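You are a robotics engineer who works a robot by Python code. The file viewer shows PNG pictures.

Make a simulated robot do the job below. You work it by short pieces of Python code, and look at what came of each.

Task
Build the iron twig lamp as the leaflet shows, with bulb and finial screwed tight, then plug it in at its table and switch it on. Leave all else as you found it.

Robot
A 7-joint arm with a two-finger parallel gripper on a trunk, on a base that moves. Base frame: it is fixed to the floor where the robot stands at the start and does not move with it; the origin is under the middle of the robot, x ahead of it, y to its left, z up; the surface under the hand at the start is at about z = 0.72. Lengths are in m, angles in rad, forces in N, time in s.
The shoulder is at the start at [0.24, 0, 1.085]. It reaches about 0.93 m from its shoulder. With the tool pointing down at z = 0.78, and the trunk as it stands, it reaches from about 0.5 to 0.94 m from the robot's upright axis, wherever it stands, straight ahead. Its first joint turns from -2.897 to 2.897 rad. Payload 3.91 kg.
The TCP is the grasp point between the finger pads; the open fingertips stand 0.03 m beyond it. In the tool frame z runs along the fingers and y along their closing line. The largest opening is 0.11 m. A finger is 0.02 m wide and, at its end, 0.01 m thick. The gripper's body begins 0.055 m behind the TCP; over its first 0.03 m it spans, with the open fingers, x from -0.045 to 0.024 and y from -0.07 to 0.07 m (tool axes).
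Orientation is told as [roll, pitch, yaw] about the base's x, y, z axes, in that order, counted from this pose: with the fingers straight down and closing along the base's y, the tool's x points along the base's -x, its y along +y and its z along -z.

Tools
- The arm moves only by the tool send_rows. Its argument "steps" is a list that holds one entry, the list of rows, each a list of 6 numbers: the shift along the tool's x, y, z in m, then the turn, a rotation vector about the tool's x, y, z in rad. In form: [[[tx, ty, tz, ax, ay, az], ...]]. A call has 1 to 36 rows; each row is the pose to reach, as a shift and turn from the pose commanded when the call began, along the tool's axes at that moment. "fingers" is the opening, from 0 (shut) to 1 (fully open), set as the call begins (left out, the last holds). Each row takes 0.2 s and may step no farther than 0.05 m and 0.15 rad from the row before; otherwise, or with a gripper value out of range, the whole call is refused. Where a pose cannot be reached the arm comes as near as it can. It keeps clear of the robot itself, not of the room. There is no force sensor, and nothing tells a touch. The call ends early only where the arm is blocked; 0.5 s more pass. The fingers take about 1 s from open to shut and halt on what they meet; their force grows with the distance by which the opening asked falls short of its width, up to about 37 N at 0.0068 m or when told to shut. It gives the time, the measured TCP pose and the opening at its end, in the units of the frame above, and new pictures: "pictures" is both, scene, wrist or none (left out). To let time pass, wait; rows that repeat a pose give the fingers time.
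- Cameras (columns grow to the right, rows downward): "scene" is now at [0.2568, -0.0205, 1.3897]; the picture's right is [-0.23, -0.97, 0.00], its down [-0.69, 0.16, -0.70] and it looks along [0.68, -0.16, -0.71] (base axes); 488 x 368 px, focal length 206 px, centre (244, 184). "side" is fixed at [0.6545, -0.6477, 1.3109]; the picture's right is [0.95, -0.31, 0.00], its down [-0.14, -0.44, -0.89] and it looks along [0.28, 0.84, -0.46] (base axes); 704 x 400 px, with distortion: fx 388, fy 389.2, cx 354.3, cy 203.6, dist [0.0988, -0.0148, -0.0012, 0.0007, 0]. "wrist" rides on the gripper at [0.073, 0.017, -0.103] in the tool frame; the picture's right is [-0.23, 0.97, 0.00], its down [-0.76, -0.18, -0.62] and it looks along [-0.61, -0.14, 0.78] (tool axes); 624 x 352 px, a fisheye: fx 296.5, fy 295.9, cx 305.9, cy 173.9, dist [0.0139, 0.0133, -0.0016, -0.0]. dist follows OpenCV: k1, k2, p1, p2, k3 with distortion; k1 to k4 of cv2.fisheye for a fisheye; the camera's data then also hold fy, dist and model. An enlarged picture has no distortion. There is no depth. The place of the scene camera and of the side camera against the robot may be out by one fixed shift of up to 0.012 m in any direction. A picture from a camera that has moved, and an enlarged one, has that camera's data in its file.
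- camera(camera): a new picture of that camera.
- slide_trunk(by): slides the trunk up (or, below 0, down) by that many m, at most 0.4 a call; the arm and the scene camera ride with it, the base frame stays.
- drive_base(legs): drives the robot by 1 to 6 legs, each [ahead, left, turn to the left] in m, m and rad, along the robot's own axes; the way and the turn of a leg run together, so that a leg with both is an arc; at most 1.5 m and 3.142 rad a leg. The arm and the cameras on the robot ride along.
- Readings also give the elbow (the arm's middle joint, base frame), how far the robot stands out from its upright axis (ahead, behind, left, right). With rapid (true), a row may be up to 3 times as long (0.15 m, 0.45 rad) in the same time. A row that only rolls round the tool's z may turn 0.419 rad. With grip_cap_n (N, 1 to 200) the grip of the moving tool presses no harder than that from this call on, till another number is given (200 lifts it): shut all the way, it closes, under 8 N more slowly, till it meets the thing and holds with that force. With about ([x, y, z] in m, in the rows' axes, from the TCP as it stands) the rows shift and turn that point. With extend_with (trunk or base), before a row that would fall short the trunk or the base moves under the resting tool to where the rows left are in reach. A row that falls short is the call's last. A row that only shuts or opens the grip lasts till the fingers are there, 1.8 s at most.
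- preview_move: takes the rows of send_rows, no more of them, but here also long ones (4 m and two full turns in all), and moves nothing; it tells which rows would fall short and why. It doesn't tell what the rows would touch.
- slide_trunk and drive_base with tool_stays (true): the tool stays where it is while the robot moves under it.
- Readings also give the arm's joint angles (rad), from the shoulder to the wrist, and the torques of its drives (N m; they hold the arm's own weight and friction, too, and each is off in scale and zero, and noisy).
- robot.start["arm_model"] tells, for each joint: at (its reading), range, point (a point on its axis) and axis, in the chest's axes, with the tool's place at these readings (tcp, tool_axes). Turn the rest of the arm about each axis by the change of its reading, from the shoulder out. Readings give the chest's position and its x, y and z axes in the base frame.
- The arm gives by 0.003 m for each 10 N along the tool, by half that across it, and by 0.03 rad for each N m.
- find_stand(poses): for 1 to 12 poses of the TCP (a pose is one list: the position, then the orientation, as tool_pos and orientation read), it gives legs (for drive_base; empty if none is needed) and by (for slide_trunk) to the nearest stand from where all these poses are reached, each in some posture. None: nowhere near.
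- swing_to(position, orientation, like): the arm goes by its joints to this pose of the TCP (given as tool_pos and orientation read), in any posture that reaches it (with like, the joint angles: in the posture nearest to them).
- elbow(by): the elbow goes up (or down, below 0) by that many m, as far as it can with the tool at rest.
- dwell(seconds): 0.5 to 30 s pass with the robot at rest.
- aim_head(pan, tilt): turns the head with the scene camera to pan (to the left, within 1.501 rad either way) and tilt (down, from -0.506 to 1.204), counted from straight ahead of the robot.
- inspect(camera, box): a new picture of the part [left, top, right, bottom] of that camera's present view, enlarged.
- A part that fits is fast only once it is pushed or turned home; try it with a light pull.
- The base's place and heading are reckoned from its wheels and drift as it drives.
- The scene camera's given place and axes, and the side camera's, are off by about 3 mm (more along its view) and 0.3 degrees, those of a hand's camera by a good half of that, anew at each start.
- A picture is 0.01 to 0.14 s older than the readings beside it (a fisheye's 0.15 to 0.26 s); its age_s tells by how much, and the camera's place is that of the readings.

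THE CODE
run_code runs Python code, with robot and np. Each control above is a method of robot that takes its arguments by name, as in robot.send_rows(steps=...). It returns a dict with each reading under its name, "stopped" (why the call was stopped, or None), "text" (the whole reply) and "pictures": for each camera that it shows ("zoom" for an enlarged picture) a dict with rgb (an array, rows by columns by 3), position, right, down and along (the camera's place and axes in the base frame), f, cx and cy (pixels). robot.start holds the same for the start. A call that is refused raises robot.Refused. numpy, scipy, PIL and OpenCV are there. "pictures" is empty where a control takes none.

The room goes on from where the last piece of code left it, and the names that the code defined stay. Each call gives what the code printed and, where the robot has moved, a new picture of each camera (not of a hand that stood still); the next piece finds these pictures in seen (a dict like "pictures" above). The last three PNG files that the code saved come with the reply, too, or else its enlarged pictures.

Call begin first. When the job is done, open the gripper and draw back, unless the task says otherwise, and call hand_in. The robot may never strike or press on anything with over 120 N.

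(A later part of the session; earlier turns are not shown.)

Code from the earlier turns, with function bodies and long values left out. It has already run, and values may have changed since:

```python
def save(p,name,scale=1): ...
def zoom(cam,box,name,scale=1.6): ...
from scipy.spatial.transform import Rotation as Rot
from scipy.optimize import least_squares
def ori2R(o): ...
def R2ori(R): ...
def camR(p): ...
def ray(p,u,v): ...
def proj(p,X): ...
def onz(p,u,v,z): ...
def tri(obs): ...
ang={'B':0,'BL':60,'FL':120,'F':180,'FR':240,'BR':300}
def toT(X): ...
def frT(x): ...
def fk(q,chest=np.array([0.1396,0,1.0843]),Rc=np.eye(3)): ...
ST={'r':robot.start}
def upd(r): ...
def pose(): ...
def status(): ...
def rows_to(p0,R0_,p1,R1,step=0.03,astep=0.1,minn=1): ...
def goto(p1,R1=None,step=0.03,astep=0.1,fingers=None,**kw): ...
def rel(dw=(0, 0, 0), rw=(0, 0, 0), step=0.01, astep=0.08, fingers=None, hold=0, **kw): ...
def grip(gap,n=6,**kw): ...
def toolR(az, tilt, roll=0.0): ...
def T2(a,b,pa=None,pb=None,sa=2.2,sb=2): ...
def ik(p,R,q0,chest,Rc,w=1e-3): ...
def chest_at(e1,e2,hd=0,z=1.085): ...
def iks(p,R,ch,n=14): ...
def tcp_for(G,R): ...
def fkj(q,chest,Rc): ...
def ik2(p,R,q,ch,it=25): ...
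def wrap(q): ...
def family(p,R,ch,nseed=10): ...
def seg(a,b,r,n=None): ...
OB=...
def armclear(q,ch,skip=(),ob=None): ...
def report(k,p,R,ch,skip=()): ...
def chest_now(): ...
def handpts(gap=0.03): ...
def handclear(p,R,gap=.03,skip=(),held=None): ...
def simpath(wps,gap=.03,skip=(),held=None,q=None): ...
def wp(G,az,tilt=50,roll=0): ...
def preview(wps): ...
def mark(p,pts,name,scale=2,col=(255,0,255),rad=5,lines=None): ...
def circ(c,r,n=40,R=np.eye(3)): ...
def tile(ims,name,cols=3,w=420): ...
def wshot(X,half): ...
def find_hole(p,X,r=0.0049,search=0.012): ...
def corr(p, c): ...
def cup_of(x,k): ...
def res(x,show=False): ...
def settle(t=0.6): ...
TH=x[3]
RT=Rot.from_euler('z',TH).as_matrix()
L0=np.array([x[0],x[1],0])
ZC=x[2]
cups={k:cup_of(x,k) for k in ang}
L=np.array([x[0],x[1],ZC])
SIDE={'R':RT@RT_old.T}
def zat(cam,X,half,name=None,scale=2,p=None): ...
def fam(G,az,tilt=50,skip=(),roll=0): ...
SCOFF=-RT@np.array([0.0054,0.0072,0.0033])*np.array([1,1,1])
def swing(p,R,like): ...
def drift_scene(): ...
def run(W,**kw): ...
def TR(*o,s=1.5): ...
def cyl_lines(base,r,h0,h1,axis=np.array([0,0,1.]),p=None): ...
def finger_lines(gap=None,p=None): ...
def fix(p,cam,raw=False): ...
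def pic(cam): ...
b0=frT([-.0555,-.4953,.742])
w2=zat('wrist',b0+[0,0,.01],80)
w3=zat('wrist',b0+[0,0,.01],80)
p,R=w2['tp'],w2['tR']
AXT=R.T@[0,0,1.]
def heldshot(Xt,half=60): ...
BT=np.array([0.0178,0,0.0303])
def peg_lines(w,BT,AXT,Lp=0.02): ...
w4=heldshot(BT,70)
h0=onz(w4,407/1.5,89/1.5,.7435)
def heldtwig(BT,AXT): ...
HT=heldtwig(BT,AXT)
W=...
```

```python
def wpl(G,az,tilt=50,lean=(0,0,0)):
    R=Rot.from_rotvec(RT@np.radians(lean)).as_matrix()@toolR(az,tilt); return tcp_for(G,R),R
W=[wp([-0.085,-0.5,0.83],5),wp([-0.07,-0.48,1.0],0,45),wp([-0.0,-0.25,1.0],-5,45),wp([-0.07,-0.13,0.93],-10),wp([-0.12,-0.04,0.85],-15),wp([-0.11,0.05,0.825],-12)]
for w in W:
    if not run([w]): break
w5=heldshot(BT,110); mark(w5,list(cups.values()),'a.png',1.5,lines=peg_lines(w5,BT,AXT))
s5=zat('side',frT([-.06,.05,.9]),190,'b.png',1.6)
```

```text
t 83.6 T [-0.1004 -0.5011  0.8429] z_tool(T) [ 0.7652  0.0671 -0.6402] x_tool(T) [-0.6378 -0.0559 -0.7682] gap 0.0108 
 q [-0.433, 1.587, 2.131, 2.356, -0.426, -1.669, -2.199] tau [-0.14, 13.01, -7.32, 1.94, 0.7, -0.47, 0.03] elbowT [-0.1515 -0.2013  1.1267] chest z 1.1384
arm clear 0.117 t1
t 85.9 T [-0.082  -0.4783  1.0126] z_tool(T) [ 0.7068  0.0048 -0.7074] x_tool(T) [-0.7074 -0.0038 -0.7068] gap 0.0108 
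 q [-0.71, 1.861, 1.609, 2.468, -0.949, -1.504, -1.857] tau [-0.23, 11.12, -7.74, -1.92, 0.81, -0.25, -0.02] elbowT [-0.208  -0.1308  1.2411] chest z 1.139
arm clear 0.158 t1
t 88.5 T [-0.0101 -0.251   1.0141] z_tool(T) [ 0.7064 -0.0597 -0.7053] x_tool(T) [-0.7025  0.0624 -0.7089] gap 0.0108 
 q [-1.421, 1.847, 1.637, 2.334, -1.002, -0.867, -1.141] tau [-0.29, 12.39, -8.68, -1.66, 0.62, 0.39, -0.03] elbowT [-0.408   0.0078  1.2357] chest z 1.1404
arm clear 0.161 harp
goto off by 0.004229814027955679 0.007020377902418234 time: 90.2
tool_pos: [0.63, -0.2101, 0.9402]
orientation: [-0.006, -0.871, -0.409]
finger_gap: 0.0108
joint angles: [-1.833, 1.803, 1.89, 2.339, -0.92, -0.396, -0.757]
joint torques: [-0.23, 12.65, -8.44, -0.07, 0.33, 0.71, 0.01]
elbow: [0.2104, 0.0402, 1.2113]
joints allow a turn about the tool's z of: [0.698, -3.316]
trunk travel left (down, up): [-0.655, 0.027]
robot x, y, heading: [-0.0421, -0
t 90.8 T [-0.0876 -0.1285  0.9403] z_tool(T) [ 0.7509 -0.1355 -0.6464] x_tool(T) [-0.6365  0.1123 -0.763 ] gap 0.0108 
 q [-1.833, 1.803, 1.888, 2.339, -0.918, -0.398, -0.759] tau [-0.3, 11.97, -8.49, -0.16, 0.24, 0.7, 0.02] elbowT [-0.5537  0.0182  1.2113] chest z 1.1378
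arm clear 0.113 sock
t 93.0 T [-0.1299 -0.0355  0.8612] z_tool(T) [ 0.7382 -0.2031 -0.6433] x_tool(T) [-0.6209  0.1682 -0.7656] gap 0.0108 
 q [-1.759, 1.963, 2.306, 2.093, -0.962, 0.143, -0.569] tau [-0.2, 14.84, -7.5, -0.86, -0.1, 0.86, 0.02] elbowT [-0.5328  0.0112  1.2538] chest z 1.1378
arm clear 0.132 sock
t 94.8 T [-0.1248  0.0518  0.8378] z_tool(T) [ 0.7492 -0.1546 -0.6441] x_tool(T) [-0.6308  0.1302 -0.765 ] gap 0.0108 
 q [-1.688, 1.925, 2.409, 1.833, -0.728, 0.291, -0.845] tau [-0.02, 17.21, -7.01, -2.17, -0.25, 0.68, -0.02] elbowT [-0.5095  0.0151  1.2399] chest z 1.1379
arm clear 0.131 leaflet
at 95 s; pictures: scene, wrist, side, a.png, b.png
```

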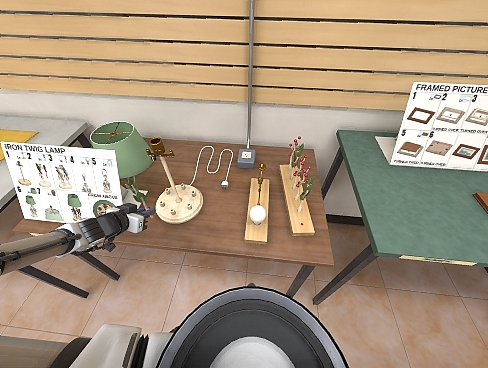

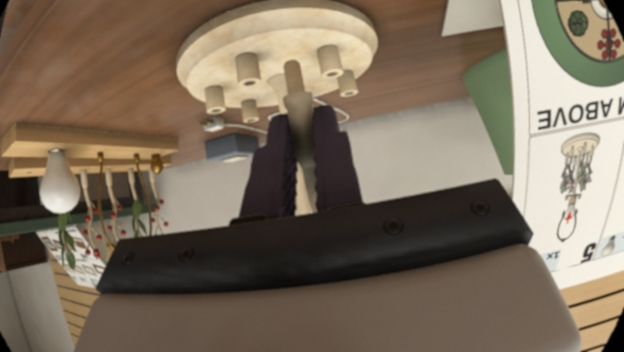

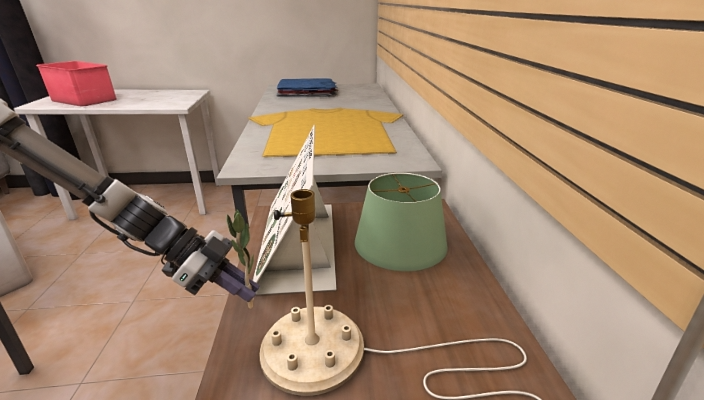

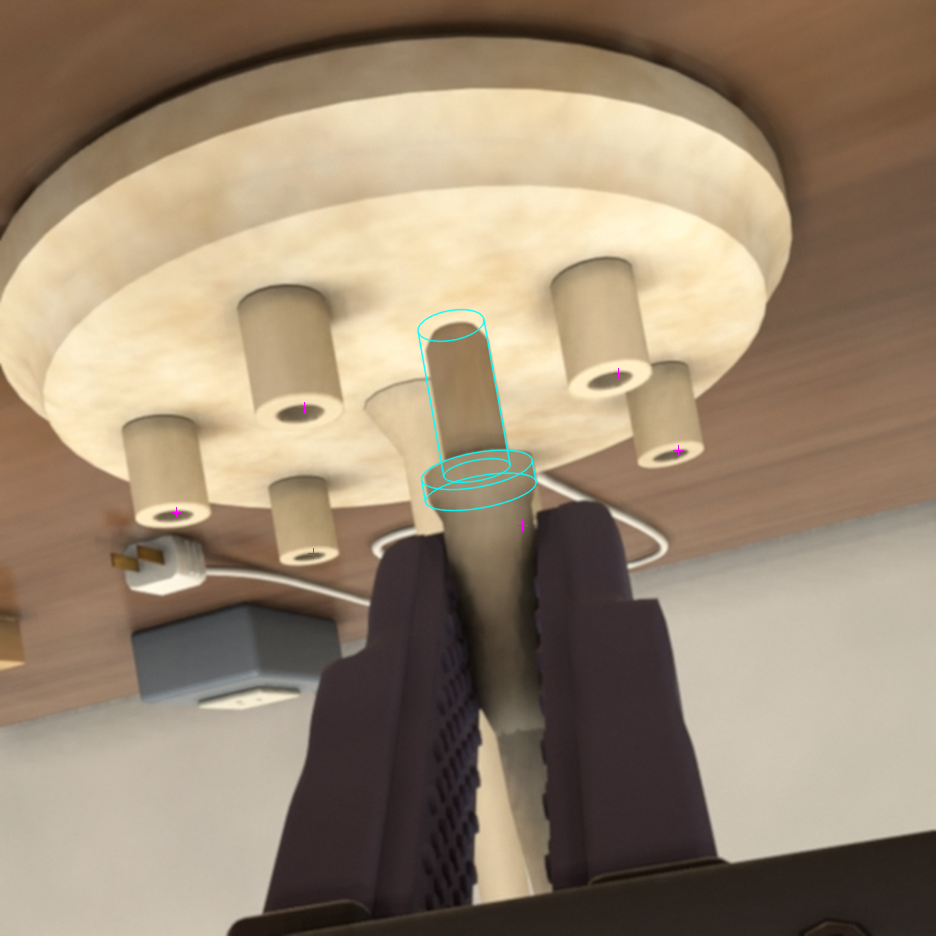

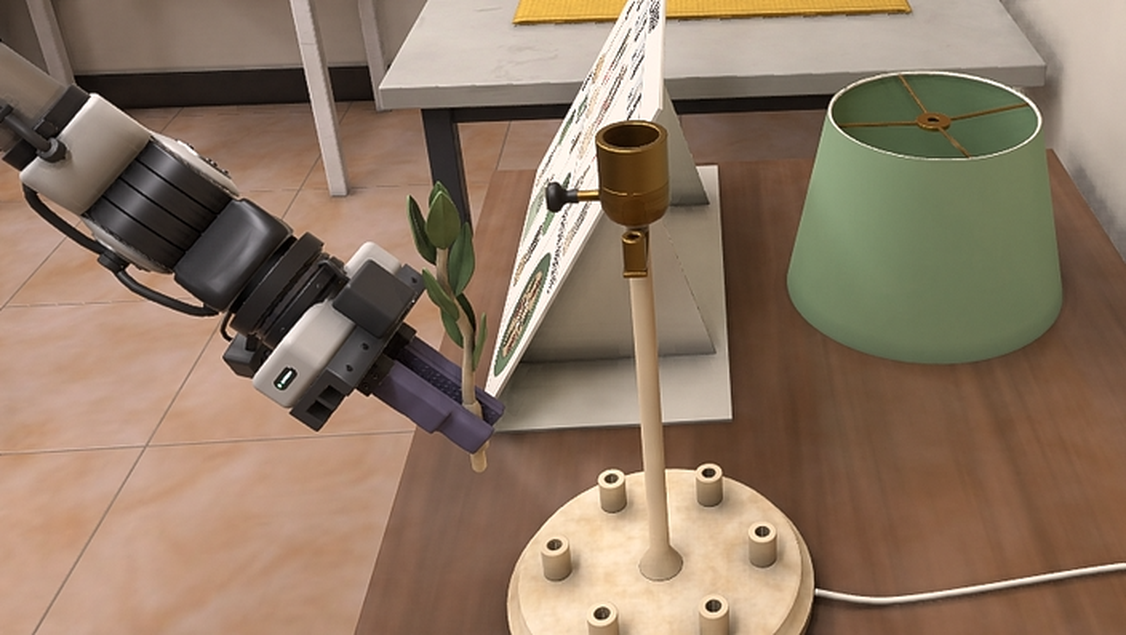

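```python
def fit_lamp(w,keys=None,search=0.006,fixz=False,verbose=True):
    o=[]
    for k in (keys or cups):
        b=find_hole(w,cups[k],r=.0047,search=search)
        if b: o.append((k,b[1]))
    def f(y):
        xx=np.r_[y[:4],.064]; out=[]
        for k,uv in o:
            X=cup_of(xx,k); out+=list((proj(w,X)[0]-uv)*np.linalg.norm(X-w['position'])/w['f']/1e-4)
        return np.r_[out,(y[2]-L[2])/(1e-5 if fixz else .001),(y[3]-TH)/.005]
    s=least_squares(f,np.r_[L,TH],x_scale=1e-3,loss='soft_l1')
    if verbose: print([k for k,_ in o],'dL(T)',(s.x[:3]-L)@RT,'dTH %.4f'%(s.x[3]-TH),np.round(s.fun,1))
    return s.x
def set_lamp(y,side=True):
    global L,L0,TH,RT,cups,ZC,SCOFF
    Rn=Rot.from_euler('z',y[3]).as_matrix(); dR=Rn@RT.T; dt=y[:3]-dR@L
    if side: SIDE['R']=dR@SIDE['R']; SIDE['t']=dR@SIDE['t']+dt
    L=y[:3].copy(); L0=np.array([y[0],y[1],0]); TH=y[3]; RT=Rn; ZC=y[2]
    cups={k:cup_of(np.r_[y[:4],.064],k) for k in ang}
y=fit_lamp(w5); set_lamp(y)
W=[wpl([-0.06,0.063,0.818],-12,lean=(-6,0,0)),wpl([0.025,0.062,0.815],-12,lean=(-6,0,0)),wp([0.032,0.0555,0.812],-12)]
simpath(W,gap=.012,held=HT);
run(W[:1],step=0.015)
s5=zat('side',frT([-.0,.05,.9]),190,'b.png',1.4); c5=zat('scene',frT([-.0,.05,.9]),80,'c.png',2)
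```

```text
['BL', 'FL', 'F', 'FR', 'BR'] dL(T) [ 0.0018 -0.0024  0.0001] dTH -0.0031 [ 0.1 -0.7 -0.3 -0.3  0.5  0.4 -0.2  0.3 -0.1  0.2  0.1 -0.6]
wp [-0.073  0.067  0.829] True arm 0.074 leaflet hand 0.035 leaflet lim 0.06 j3 [-1.49  1.9   2.5   1.62 -0.74  0.45 -1.02] elb [-0.45  0.02  1.23]
wp [0.012 0.066 0.826] True arm 0.028 leaflet hand 0.008 leaflet lim 0.03 j3 [-1.28  1.84  2.54  1.41 -0.75  0.46 -1.15] elb [-0.38  0.01  1.21]
wp [0.019 0.058 0.824] True arm 0.034 leaflet hand 0.011 sock lim 0.05 j3 [-1.3   1.84  2.48  1.47 -0.75  0.33 -1.05] elb [-0.38  0.01  1.21]
t 96.6 T [-0.0764  0.0668  0.8283] z_tool(T) [ 0.7537 -0.2263 -0.617 ] x_tool(T) [-0.6222  0.0564 -0.7808] gap 0.0108 
 q [-1.567, 1.84, 2.405, 1.623, -0.527, 0.405, -1.155] tau [-0.17, 18.88, -7.31, -2.59, -0.39, 0.62, 0.01] elbowT [-0.4705  0.0277  1.2088] chest z 1.1375
arm clear 0.076 leaflet
at 97 s; pictures: scene, wrist, side, b.png, c.png
```

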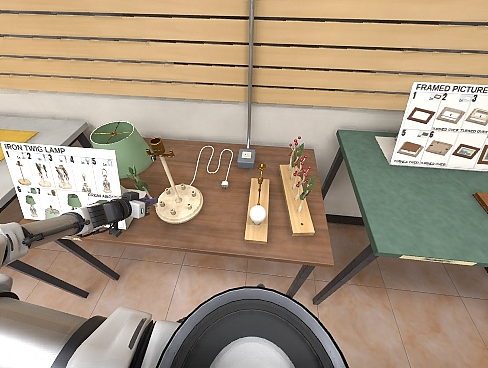

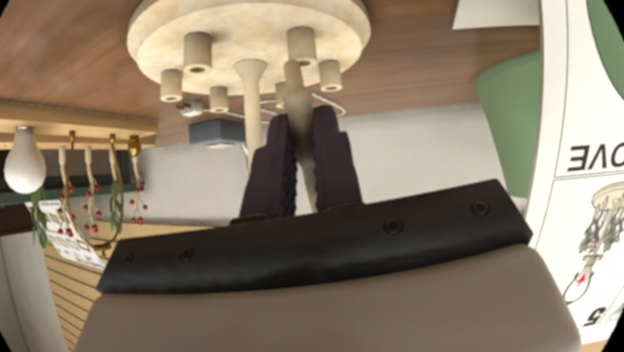

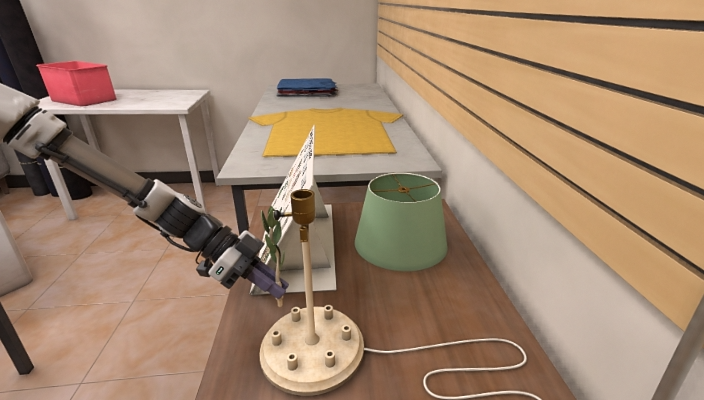

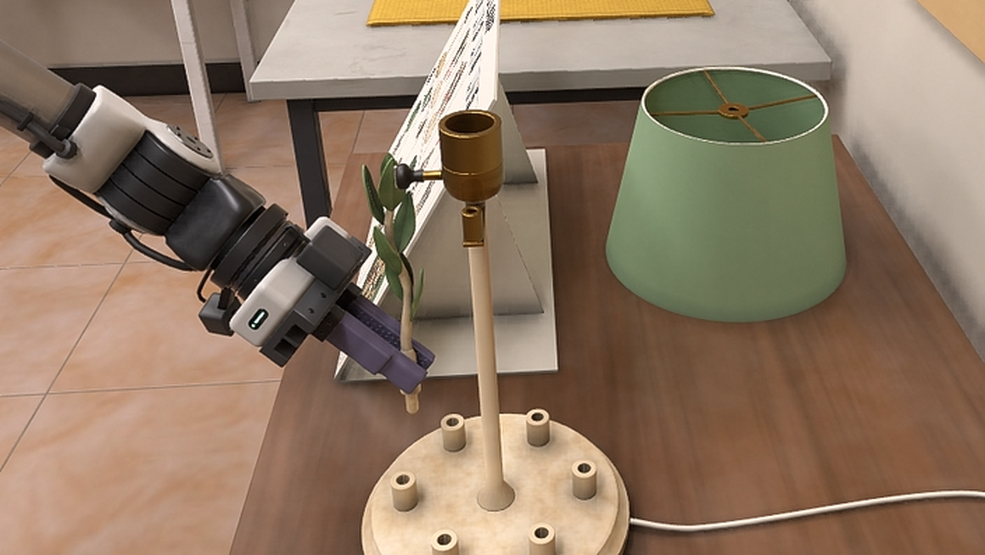

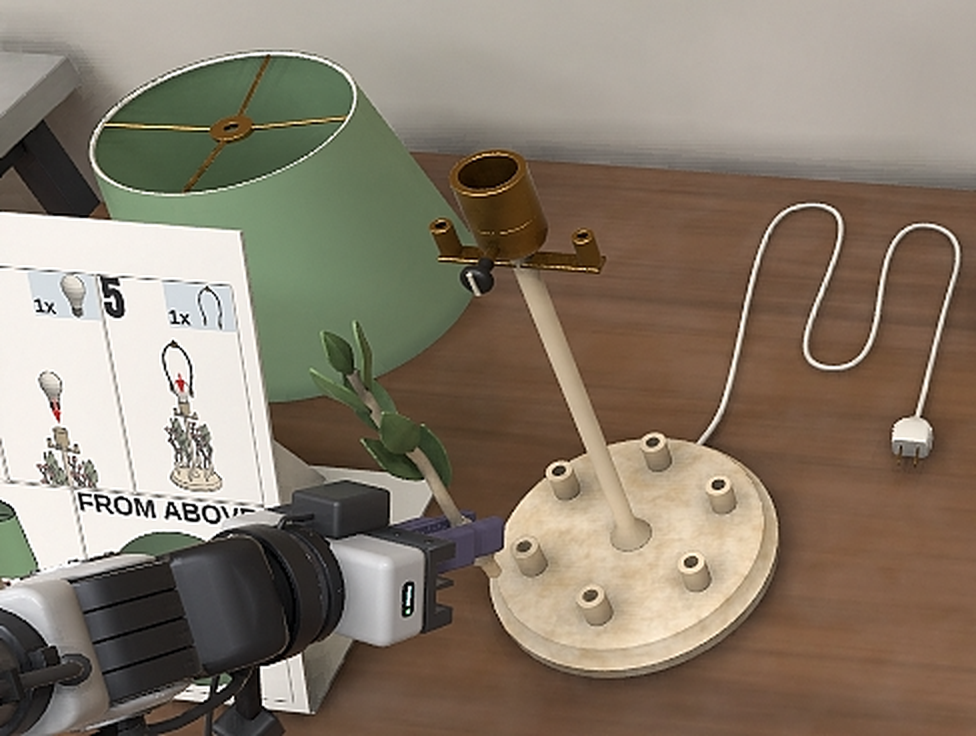

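```python
AXT=np.array([-0.7669,0.002,-0.6418]); BT=np.array([0.0178,0.0002,0.0303]); PL=0.019
def peg_lines(w,BT,AXT,Lp=0.019,tp=None):
    tp,tR=(w['tp'],w['tR']) if 'tp' in w else pose()
    b=tp+tR@BT; a=tR@AXT
    return cyl_lines(b,.0043,-Lp+.002,0,a,w)+[cyl_lines(b,.003,-Lp,0,a)[0]]+cyl_lines(b,.0074,0,.003,a,w)
def hover_pose(k,az,h):
    R=toolR(az,50); R=Rot.align_vectors([[0,0,1]],[R@AXT])[0].as_matrix()@R
    return cups[k]+[0,0,h]-R@(BT-AXT*PL),R
def check(k,names=('a.png','b.png'),keys=None):
    p,R=pose(); tip=p+R@(BT-AXT*PL)
    w=zat('wrist',(tip+cups[k])/2+[0,0,.004],50); s=zat('side',tip,45)
    print('tip-cup by readings',(tip-cups[k])@RT,'axis',(R@AXT)@RT)
    b=find_hole(w,cups[k],r=.0047,search=.005)
    if b is not None:
        c=onz(w,*b[1],ZC); print('tip-cup by wrist',(tip-c)@RT,'area',b[2])
    mark(w,[cups[k]],names[0],1.3,lines=peg_lines(w,BT,AXT)+[circ(cups[k],.0047),circ(cups[k],.0087)])
    mark(s,[cups[k]],names[1],1.5,lines=peg_lines(s,BT,AXT)+[circ(cups[k],.0047),circ(cups[k],.0087)])
    return w,s
run([wpl([0.025,0.061,0.815],-11,lean=(-5,0,0)),hover_pose('BL',-12,0.006)],step=0.012)
w,s=check('BL')
```

```text
goto off by 0.004817534734021672 0.004058105112488963 time: 98.6
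tool_pos: [0.7768, -0.0468, 0.8252]
orientation: [-0.132, -0.882, -0.325]
finger_gap: 0.0108
joint angles: [-1.353, 1.798, 2.416, 1.428, -0.51, 0.372, -1.311]
joint torques: [-1.07, 19.44, -7.33, -3.17, -0.4, 0.36, 0.02]
elbow: [0.365, -0.0, 1.1908]
joints allow a turn about the tool's z of: [5.411, -1.92]
trunk travel left (down, up): [-0.655, 0.027]
robot x, y, heading: [-0.0421, -0.2
t 99.7 T [0.0195 0.0572 0.826 ] z_tool(T) [ 0.7499 -0.1637 -0.641 ] x_tool(T) [-0.6276  0.1301 -0.7675] gap 0.0108 
 q [-1.356, 1.801, 2.388, 1.473, -0.489, 0.29, -1.255] tau [0.07, 19.57, -7.37, -3.52, -0.34, 0.35, -0.01] elbowT [-0.398   0.0151  1.1926] chest z 1.1361
arm clear 0.042 leaflet
tip-cup by readings [-0.0009 -0.0008  0.0071] axis [0.0005 0.0072 1.    ]
tip-cup by wrist [ 0.     -0.002   0.0071] area 1.0075701148944387
at 100 s; pictures: scene, wrist, side, a.png, b.png
```

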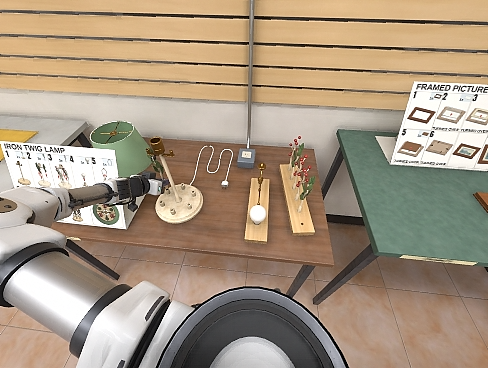

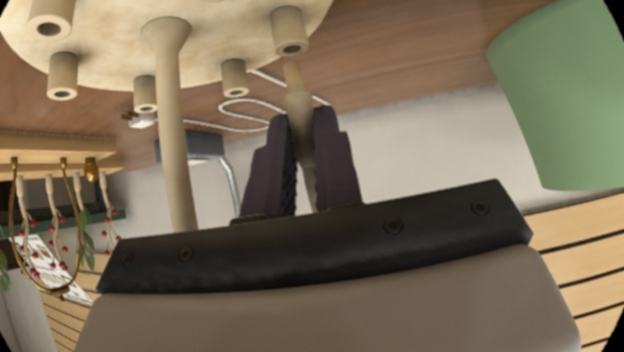

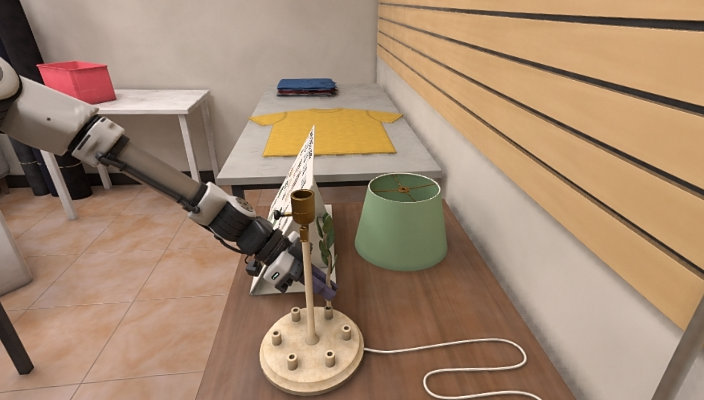

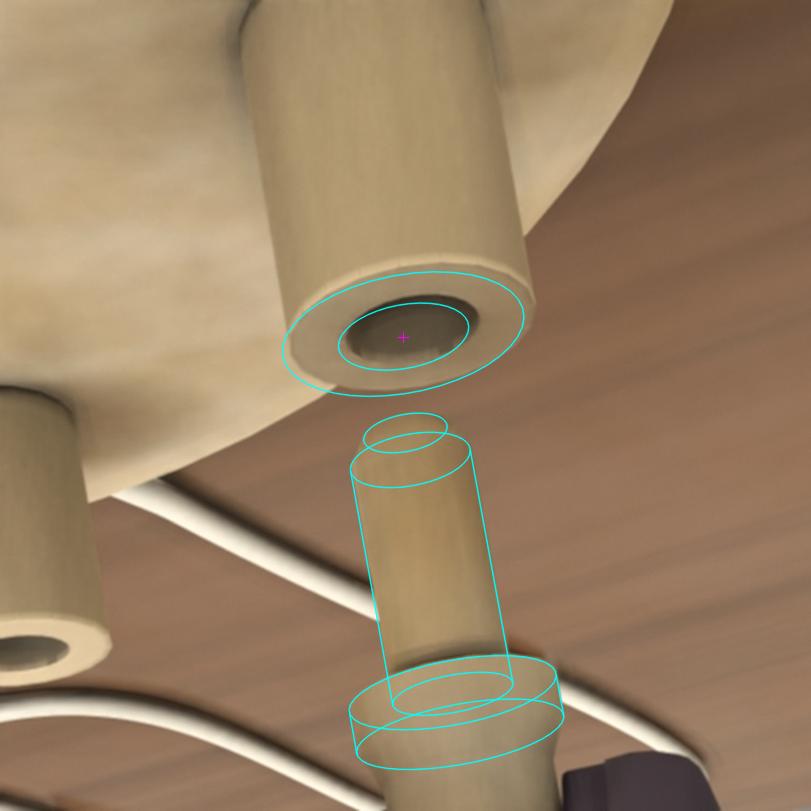

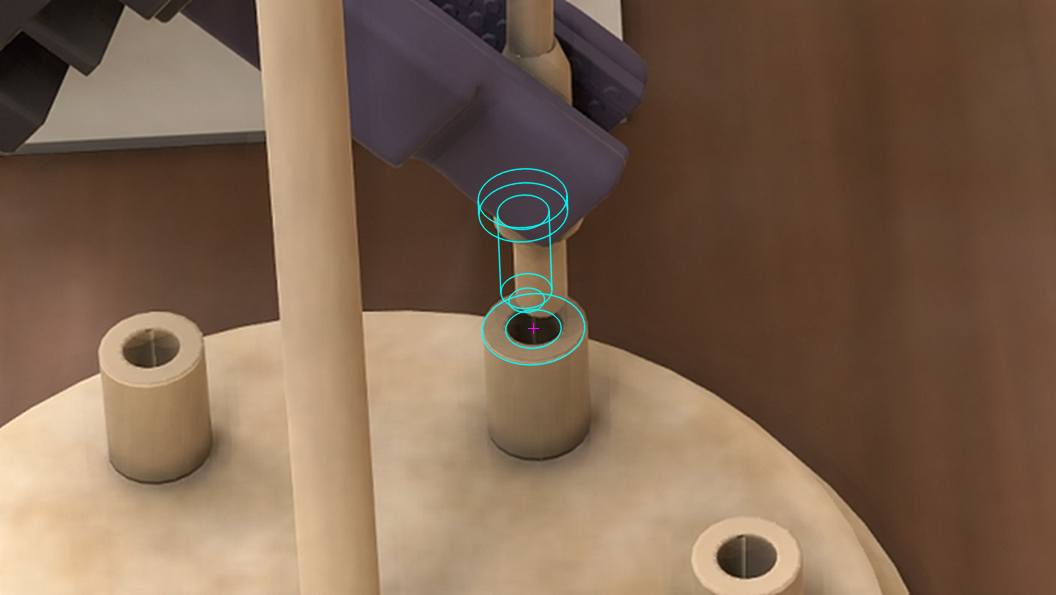

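```python
def relmeas(w,s,tw,hw,ts,hs,sw=1.3,ss=1.5):
    T,e1=tri([(w,tw[0]/sw,tw[1]/sw),(s,ts[0]/ss,ts[1]/ss)]); H,e2=tri([(w,hw[0]/sw,hw[1]/sw),(s,hs[0]/ss,hs[1]/ss)])
    p,R=pose(); print('tip-hole',(T-H)@RT,e1,e2,'tip in tool',R.T@(T-p),'hole T',toT(H)); return T,H
T_,H_=relmeas(w,s,(405,433),(413,329),(542,306),(533.5,328))
print(BT-AXT*PL)
```

```text
tip-hole [ 0.0015 -0.0023  0.0065] [0.0002, 0.0002] [0.0, 0.0] tip in tool [ 0.0315 -0.      0.0451] hole T [0.032  0.0562 0.7664]
[0.0324 0.0002 0.0425]
at 100 s; pictures: none, as the robot has not moved
```

```python
BT=np.array([0.0315,0.0001,0.0451])+AXT*PL; print(BT)
def relT(d,**kw):
    r=rel(RT@np.array(d,float),**kw); settle(); return r
relT([-0.0015,0.0023,-0.002],step=0.002)
w,s=check('BL')
```

```text
[0.0169 0.0001 0.0329]
tip-cup by readings [0.0001 0.0007 0.0042] axis [0.0005 0.0072 1.    ]
tip-cup by wrist [-0.     -0.0004  0.0042] area 1.0192588218353085
at 101 s; pictures: scene, wrist, side, a.png, b.png
```

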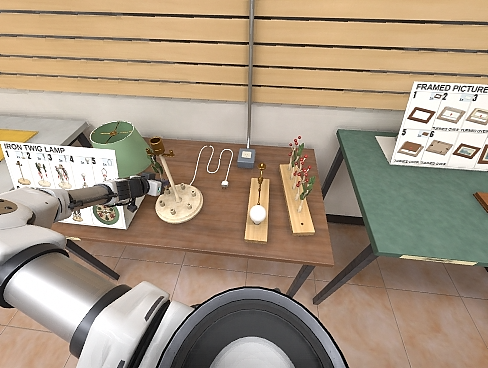

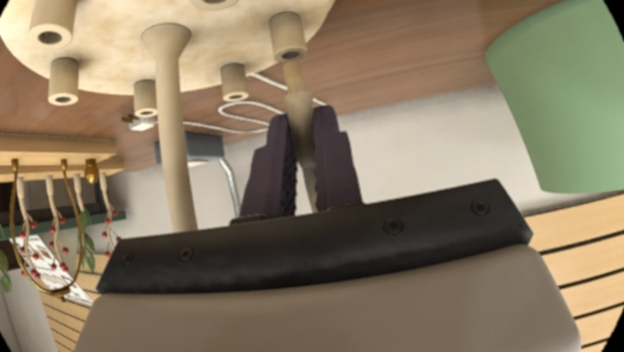

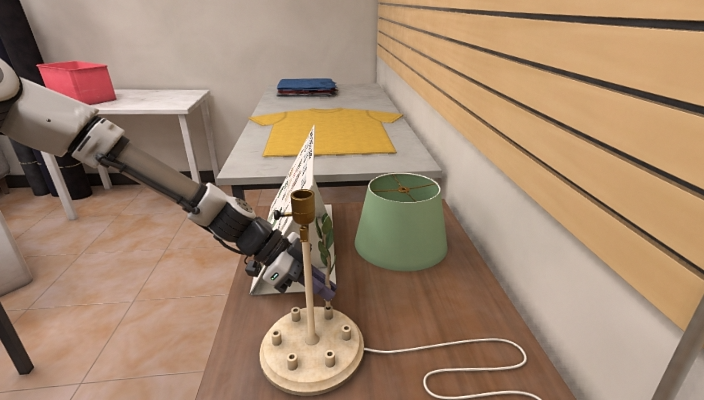

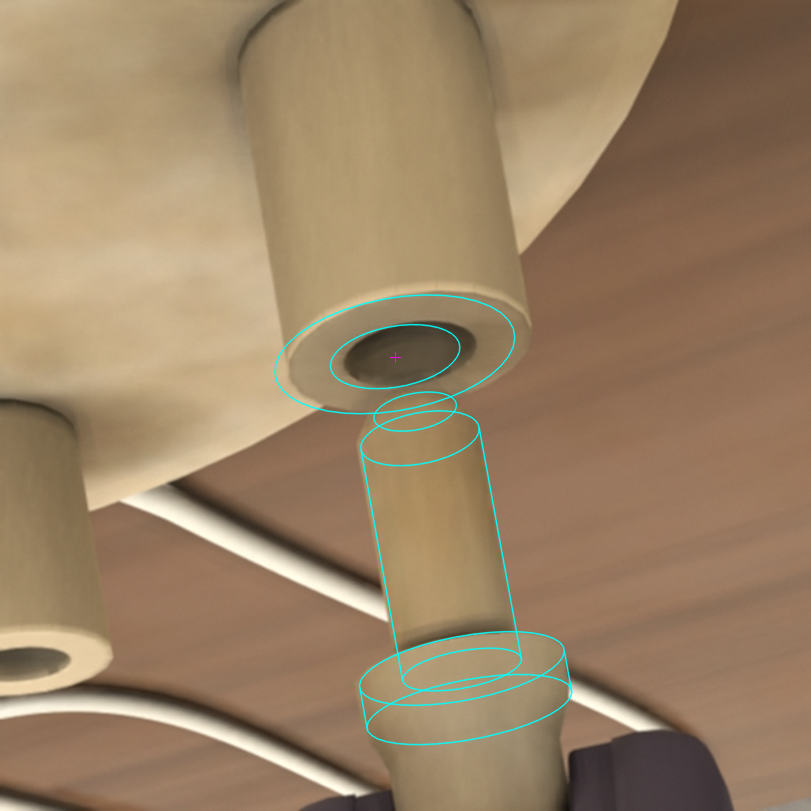

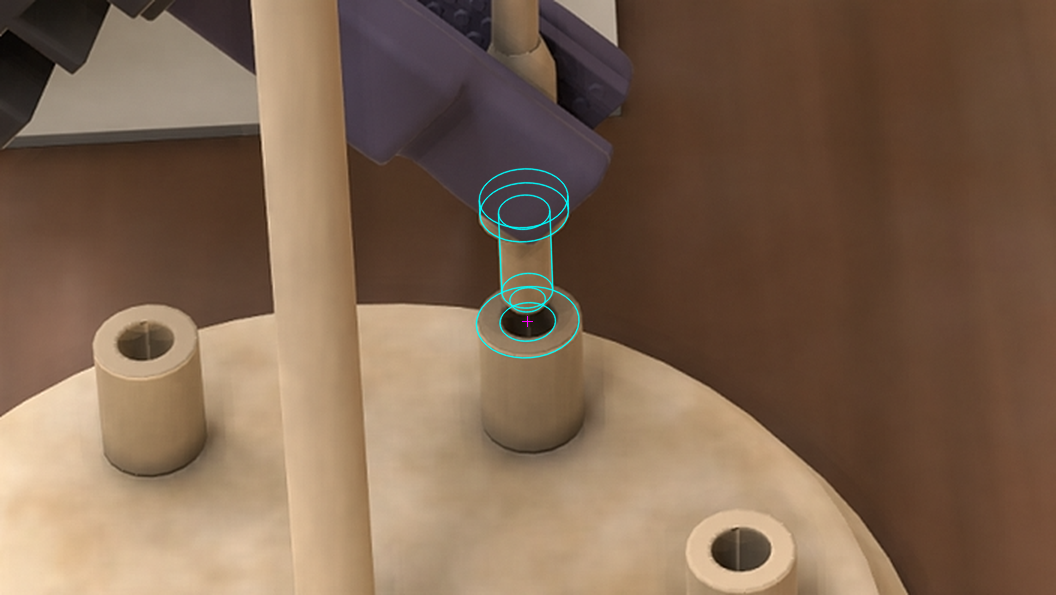

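```python
def tipz(k):
    p,R=pose(); return (p+R@(BT-AXT*PL)-cups[k])@RT
def wrench(tau0):
    r=ST['r']; J=fkj(np.array(r['joint angles']),*chest_now())[3]
    dt=np.array(r['joint torques'])-tau0
    F=np.linalg.lstsq(J[:3,:4].T,dt[:4],rcond=None)[0]; return -F@RT
relT([0,0.0004,-0.002],step=0.001); tau0=np.array(ST['r']['joint torques']); print(tipz('BL'))
ims=[]
for dz in (0.006,0.006,0.005):
    relT([0,0,-dz],step=0.0015); print(tipz('BL'),ST['r']['joint torques'],wrench(tau0))
    ims.append(zat('wrist',cups['BL'],60)['rgb'])
tile(ims,'a.png',3,420); zat('side',cups['BL'],45,'b.png',1.2);
```

```text
[0.0009 0.0013 0.001 ]
[ 0.0017  0.0005 -0.0048] [-0.22, 19.66, -7.43, -3.14, -0.34, 0.35, 0.03] [ 1.0004  0.3943 -0.8483]
[ 0.0006  0.0017 -0.0088] [-0.43, 19.76, -7.72, -3.17, -0.28, 0.37, 0.0] [ 1.2711  0.4497 -1.4132]
[ 0.0001  0.0016 -0.0151] [-0.15, 19.76, -7.4, -3.2, -0.27, 0.34, -0.01] [ 0.8515  0.2986 -0.8567]
at 108 s; pictures: scene, wrist, side, a.png, b.png
```

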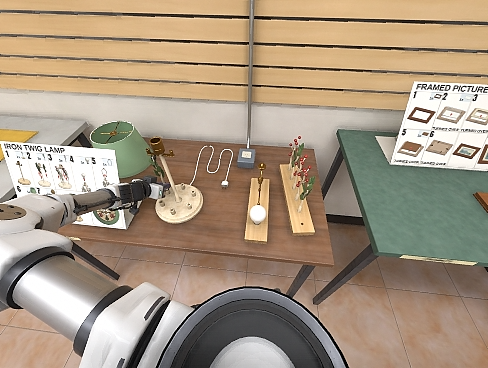

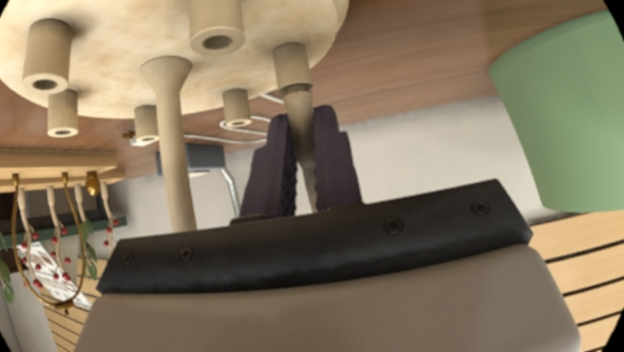

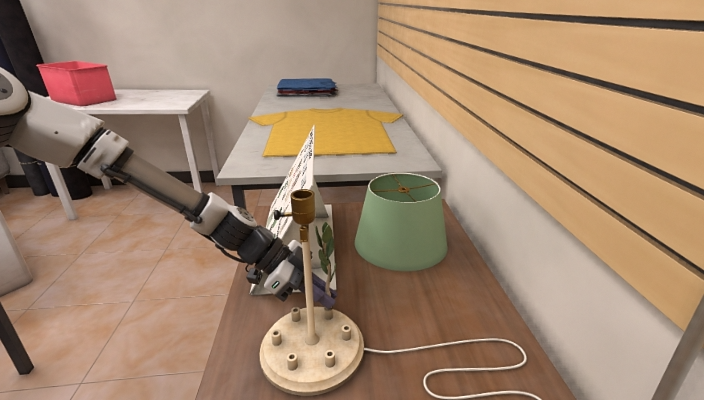

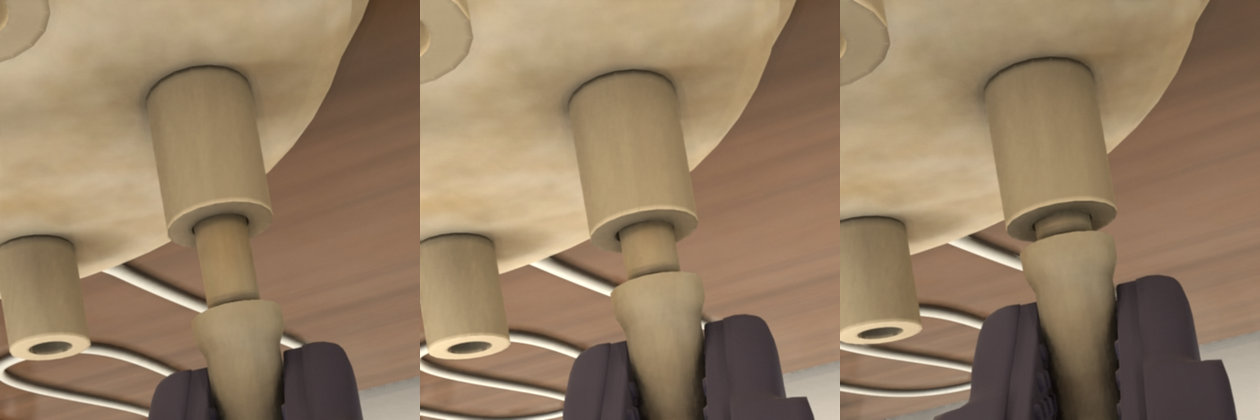

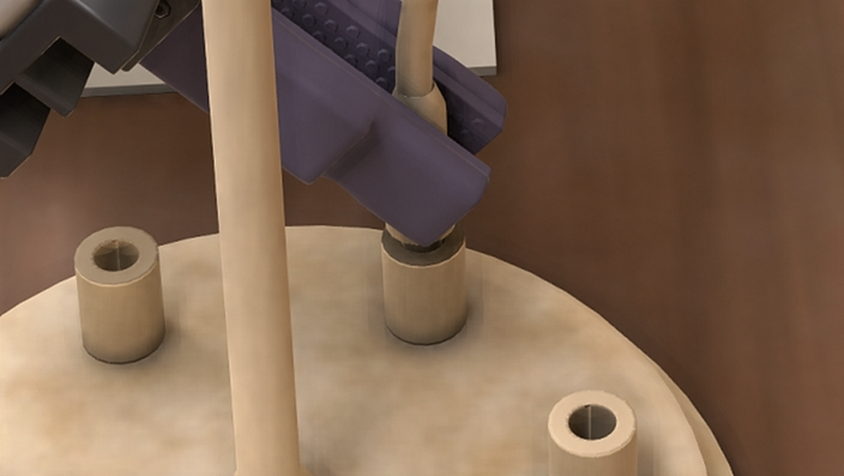

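```python
ims=[]
for dz in (0.002,0.002,0.002,0.002,0.002,0.002):
    relT([0,0,-dz],step=0.001); F=wrench(tau0); print(tipz('BL'),ST['r']['joint torques'],F)
    ims.append(zat('wrist',cups['BL'],45)['rgb'])
    if F[2]>18: break
tile(ims,'a.png',3,420)
```

```text
[ 0.0019 -0.0004 -0.0167] [-0.28, 19.75, -7.57, -2.72, -0.24, 0.47, -0.05] [ 2.2274  1.2857 -1.906 ]
[-0.0004 -0.0001 -0.0189] [-0.12, 19.8, -7.2, -3.33, -0.24, 0.37, -0.05] [ 0.6104 -0.0017 -0.5179]
[ 0.0005  0.001  -0.0196] [-1.44, 18.54, -5.54, -3.36, -0.25, -0.05, -0.05] [ 2.2942 -0.9368  2.089 ]
[ 0.0006  0.0009 -0.0196] [-1.38, 16.85, -3.39, -2.2, -0.02, -0.25, -0.02] [4.3284 0.229  5.0476]
[ 0.0005  0.001  -0.0196] [-1.21, 14.77, -3.26, -2.74, 0.08, -0.39, -0.03] [ 0.2442 -1.5238 10.0079]
[ 0.0006  0.001  -0.0196] [-2.04, 13.77, -1.37, -3.31, 0.15, -1.16, -0.07] [ 0.0839 -3.4916 13.6568]
at 115 s; pictures: scene, wrist, side, a.png
```

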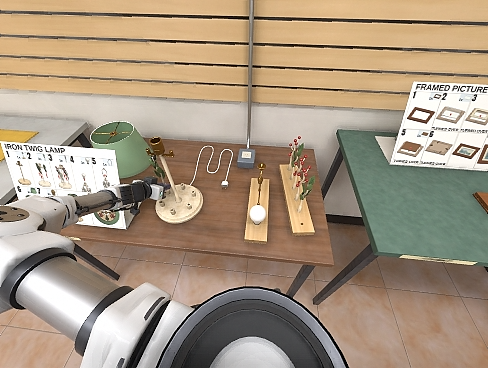

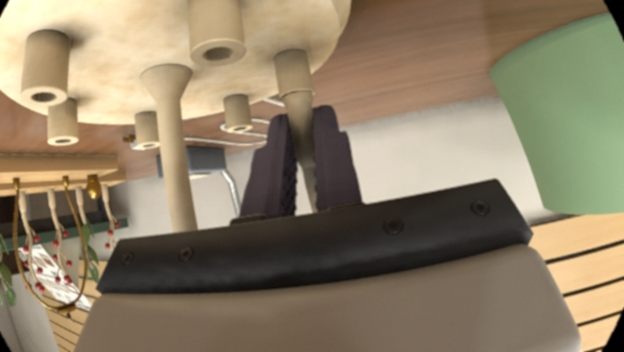

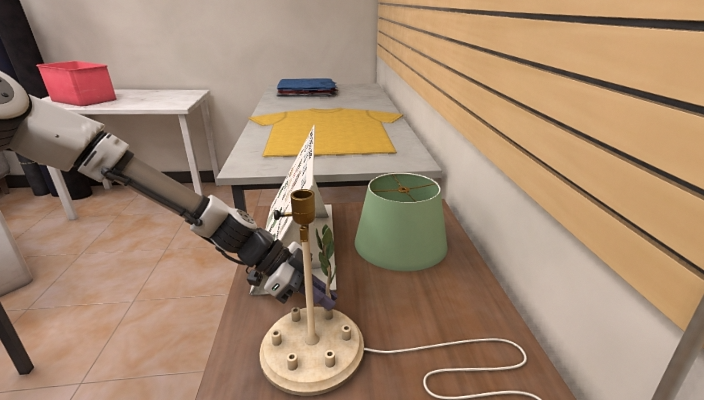

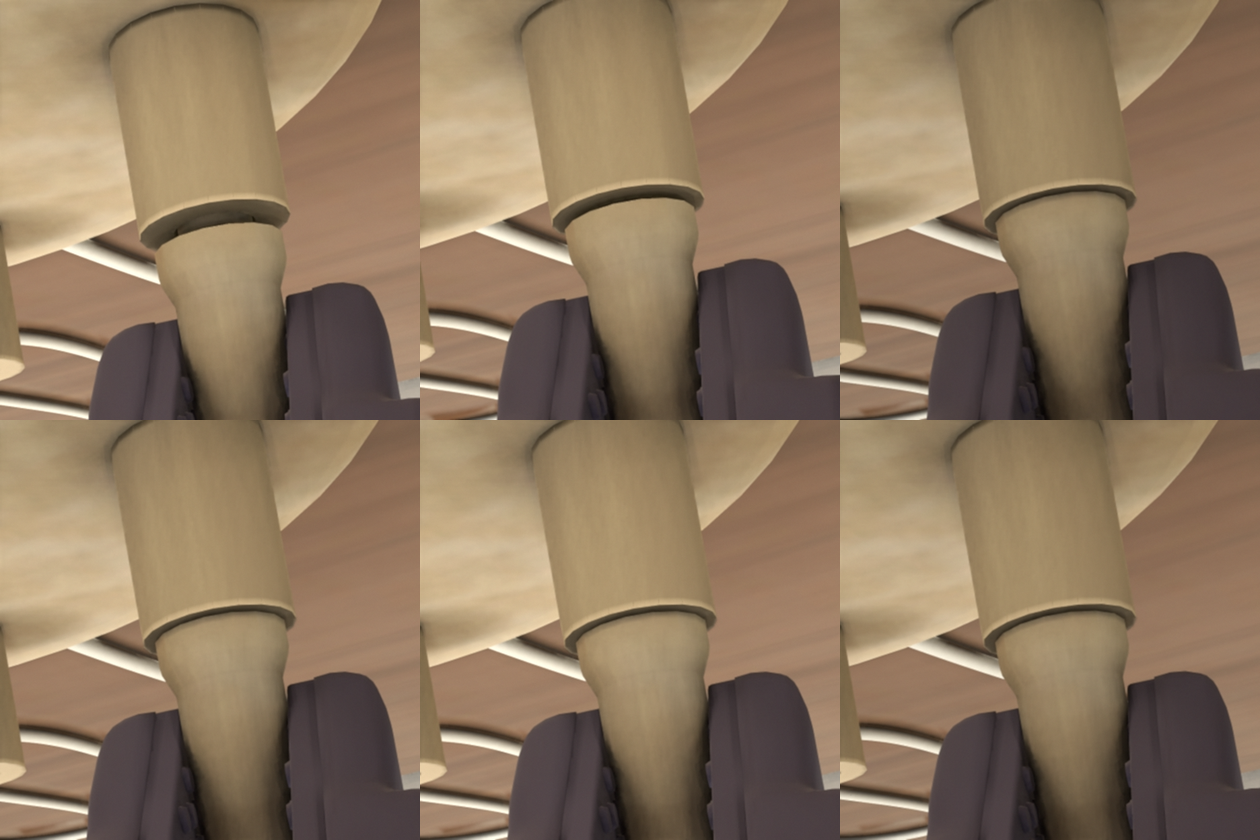

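```python
ims=[]
for dz in (0.005,0.002,0.0015,0.0015):
    relT([0,0,dz],step=0.001); F=wrench(tau0); print(tipz('BL'),ST['r']['joint torques'],F)
    ims.append(zat('wrist',cups['BL'],45)['rgb'])
tile(ims,'a.png',4,320)
```

```text
[ 0.0006  0.0009 -0.0195] [-1.49, 17.27, -4.57, -4.3, -0.16, -0.56, -0.09] [-1.0345 -3.4476  6.7676]
[ 0.0006  0.001  -0.0195] [-0.81, 18.15, -5.89, -2.85, -0.26, -0.02, -0.19] [1.8498 0.0645 2.177 ]
[ 0.0006  0.001  -0.0195] [-1.56, 20.02, -6.6, -4.25, -0.42, -0.21, -0.17] [ 1.403  -1.925  -0.0871]
[ 0.0005  0.001  -0.0196] [-0.13, 23.15, -9.67, -4.54, -0.73, 0.54, -0.2] [ 0.1437 -0.6583 -6.6498]
at 120 s; pictures: scene, wrist, side, a.png
```

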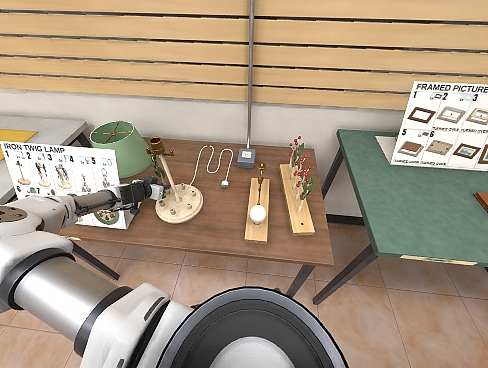

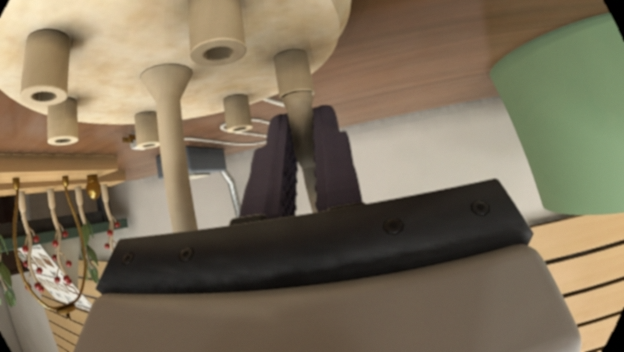

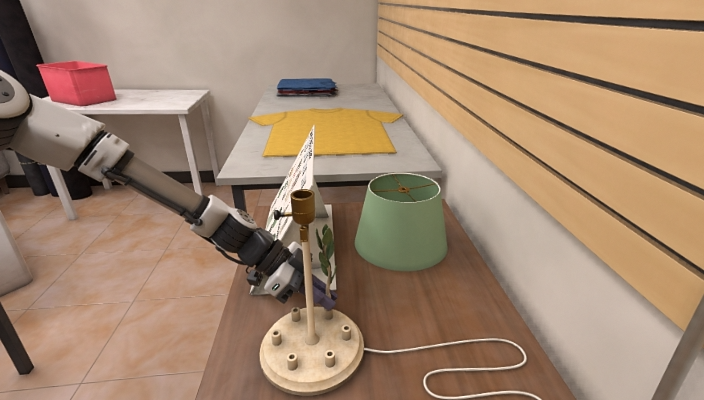

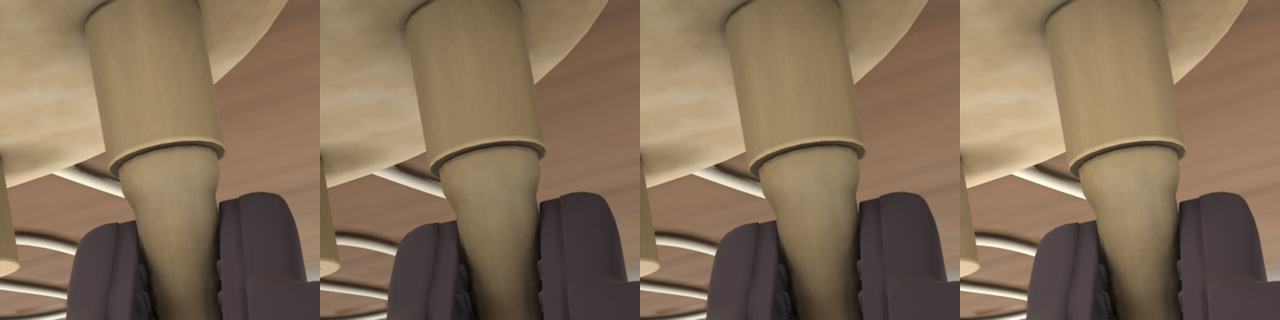

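```python
relT([0,0,-0.0025],step=0.001)
grip(0.03,5); settle()
def addtwig(k):
    c=toT(cups[k]); OB['L'+k]=np.r_[seg(c,c+[0,0,.07],.007),seg(c+[0,0,.095],c+[0,0,.175],.024)]
addtwig('BL')
h=np.array([np.cos(np.radians(-12)),np.sin(np.radians(-12)),0])
relT(-0.04*h+[0,0,0.015],step=0.008)
wv=zat('wrist',L,150,'a.png',1.2); y=fit_lamp(wv)
run([wp([-0.11,0.055,0.83],-12)],step=0.02)
grip(0.04,3)
W=[wp([-0.12,-0.04,0.86],-15),wp([-0.07,-0.13,0.93],-10),wp([-0.0,-0.25,1.0],-5,45),wp([-0.06,-0.46,1.0],0,40),wp([-0.085,-0.497,0.85],4,47)]
simpath(W,gap=.04)
run(W)
TW=[frT([-.056+.0595*i,-.4957+.0078*i,.7435]) for i in range(6)]
wb=zat('wrist',TW[1],90); mark(wb,TW,'b.png',1.5,lines=[circ(TW[1],.0074),circ(TW[0],.0048)]+cyl_lines(TW[1],.006,0,.032,p=wb))
```

```text
['FL', 'F', 'FR', 'BR'] dL(T) [-0.0007  0.0012 -0.0004] dTH 0.0048 [-0.1 -1.1  0.4 -0.  -0.   1.1 -0.3 -0.  -0.4  1. ]
t 128.2 T [-0.1232  0.0565  0.8414] z_tool(T) [ 0.7458 -0.1613 -0.6463] x_tool(T) [-0.6326  0.1325 -0.763 ] gap 0.0299 
 q [-1.73, 1.894, 2.335, 1.82, -0.429, 0.274, -1.112] tau [-0.36, 16.47, -7.04, -2.13, -0.23, 0.51, -0.02] elbowT [-0.5283  0.0207  1.2257] chest z 1.1367
arm clear 0.128 leaflet
wp [-0.133 -0.036  0.872] True arm 0.129 sock hand 0.093 stem lim 0.23 j2 [-1.82  1.94  2.23  2.12 -0.44  0.09 -1.08] elb [-0.55  0.01  1.25]
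wp [-0.084 -0.128  0.942] True arm 0.105 sock hand 0.075 sock lim 0.17 j2 [-1.74  1.99  1.99  2.33 -0.57 -0.26 -1.22] elb [-0.52  0.01  1.27]
wp [-0.013 -0.249  1.013] True arm 0.114 sock hand 0.076 harp lim -0.04 j2 [-1.36  2.21  1.81  2.33 -0.95 -0.56 -1.43] elb [-0.4  -0.05  1.34]
wp [-0.072 -0.46   1.014] True arm 0.154 t1 hand 0.056 t1 lim -0.06 j2 [-0.76  2.23  1.72  2.42 -1.15 -1.1  -1.9 ] elb [-0.26 -0.15  1.35]
wp [-0.098 -0.498  0.862] True arm 0.108 t1 hand 0.035 t1 lim -0.03 j2 [-0.34  1.86  2.18  2.38 -0.63 -1.46 -2.36] elb [-0.15 -0.24  1.22]
t 138.3 T [-0.0988 -0.4985  0.859 ] z_tool(T) [ 0.7273  0.0508 -0.6844] x_tool(T) [-0.6829 -0.0448 -0.7291] gap 0.04 
 q [-0.483, 1.616, 2.059, 2.379, -0.511, -1.613, -2.126] tau [-0.36, 12.87, -7.44, 1.37, 0.64, -0.39, 0.02] elbowT [-0.1608 -0.1859  1.1388] chest z 1.1406
arm clear 0.111 t1
at 138 s; pictures: scene, wrist, side, a.png, b.png
```

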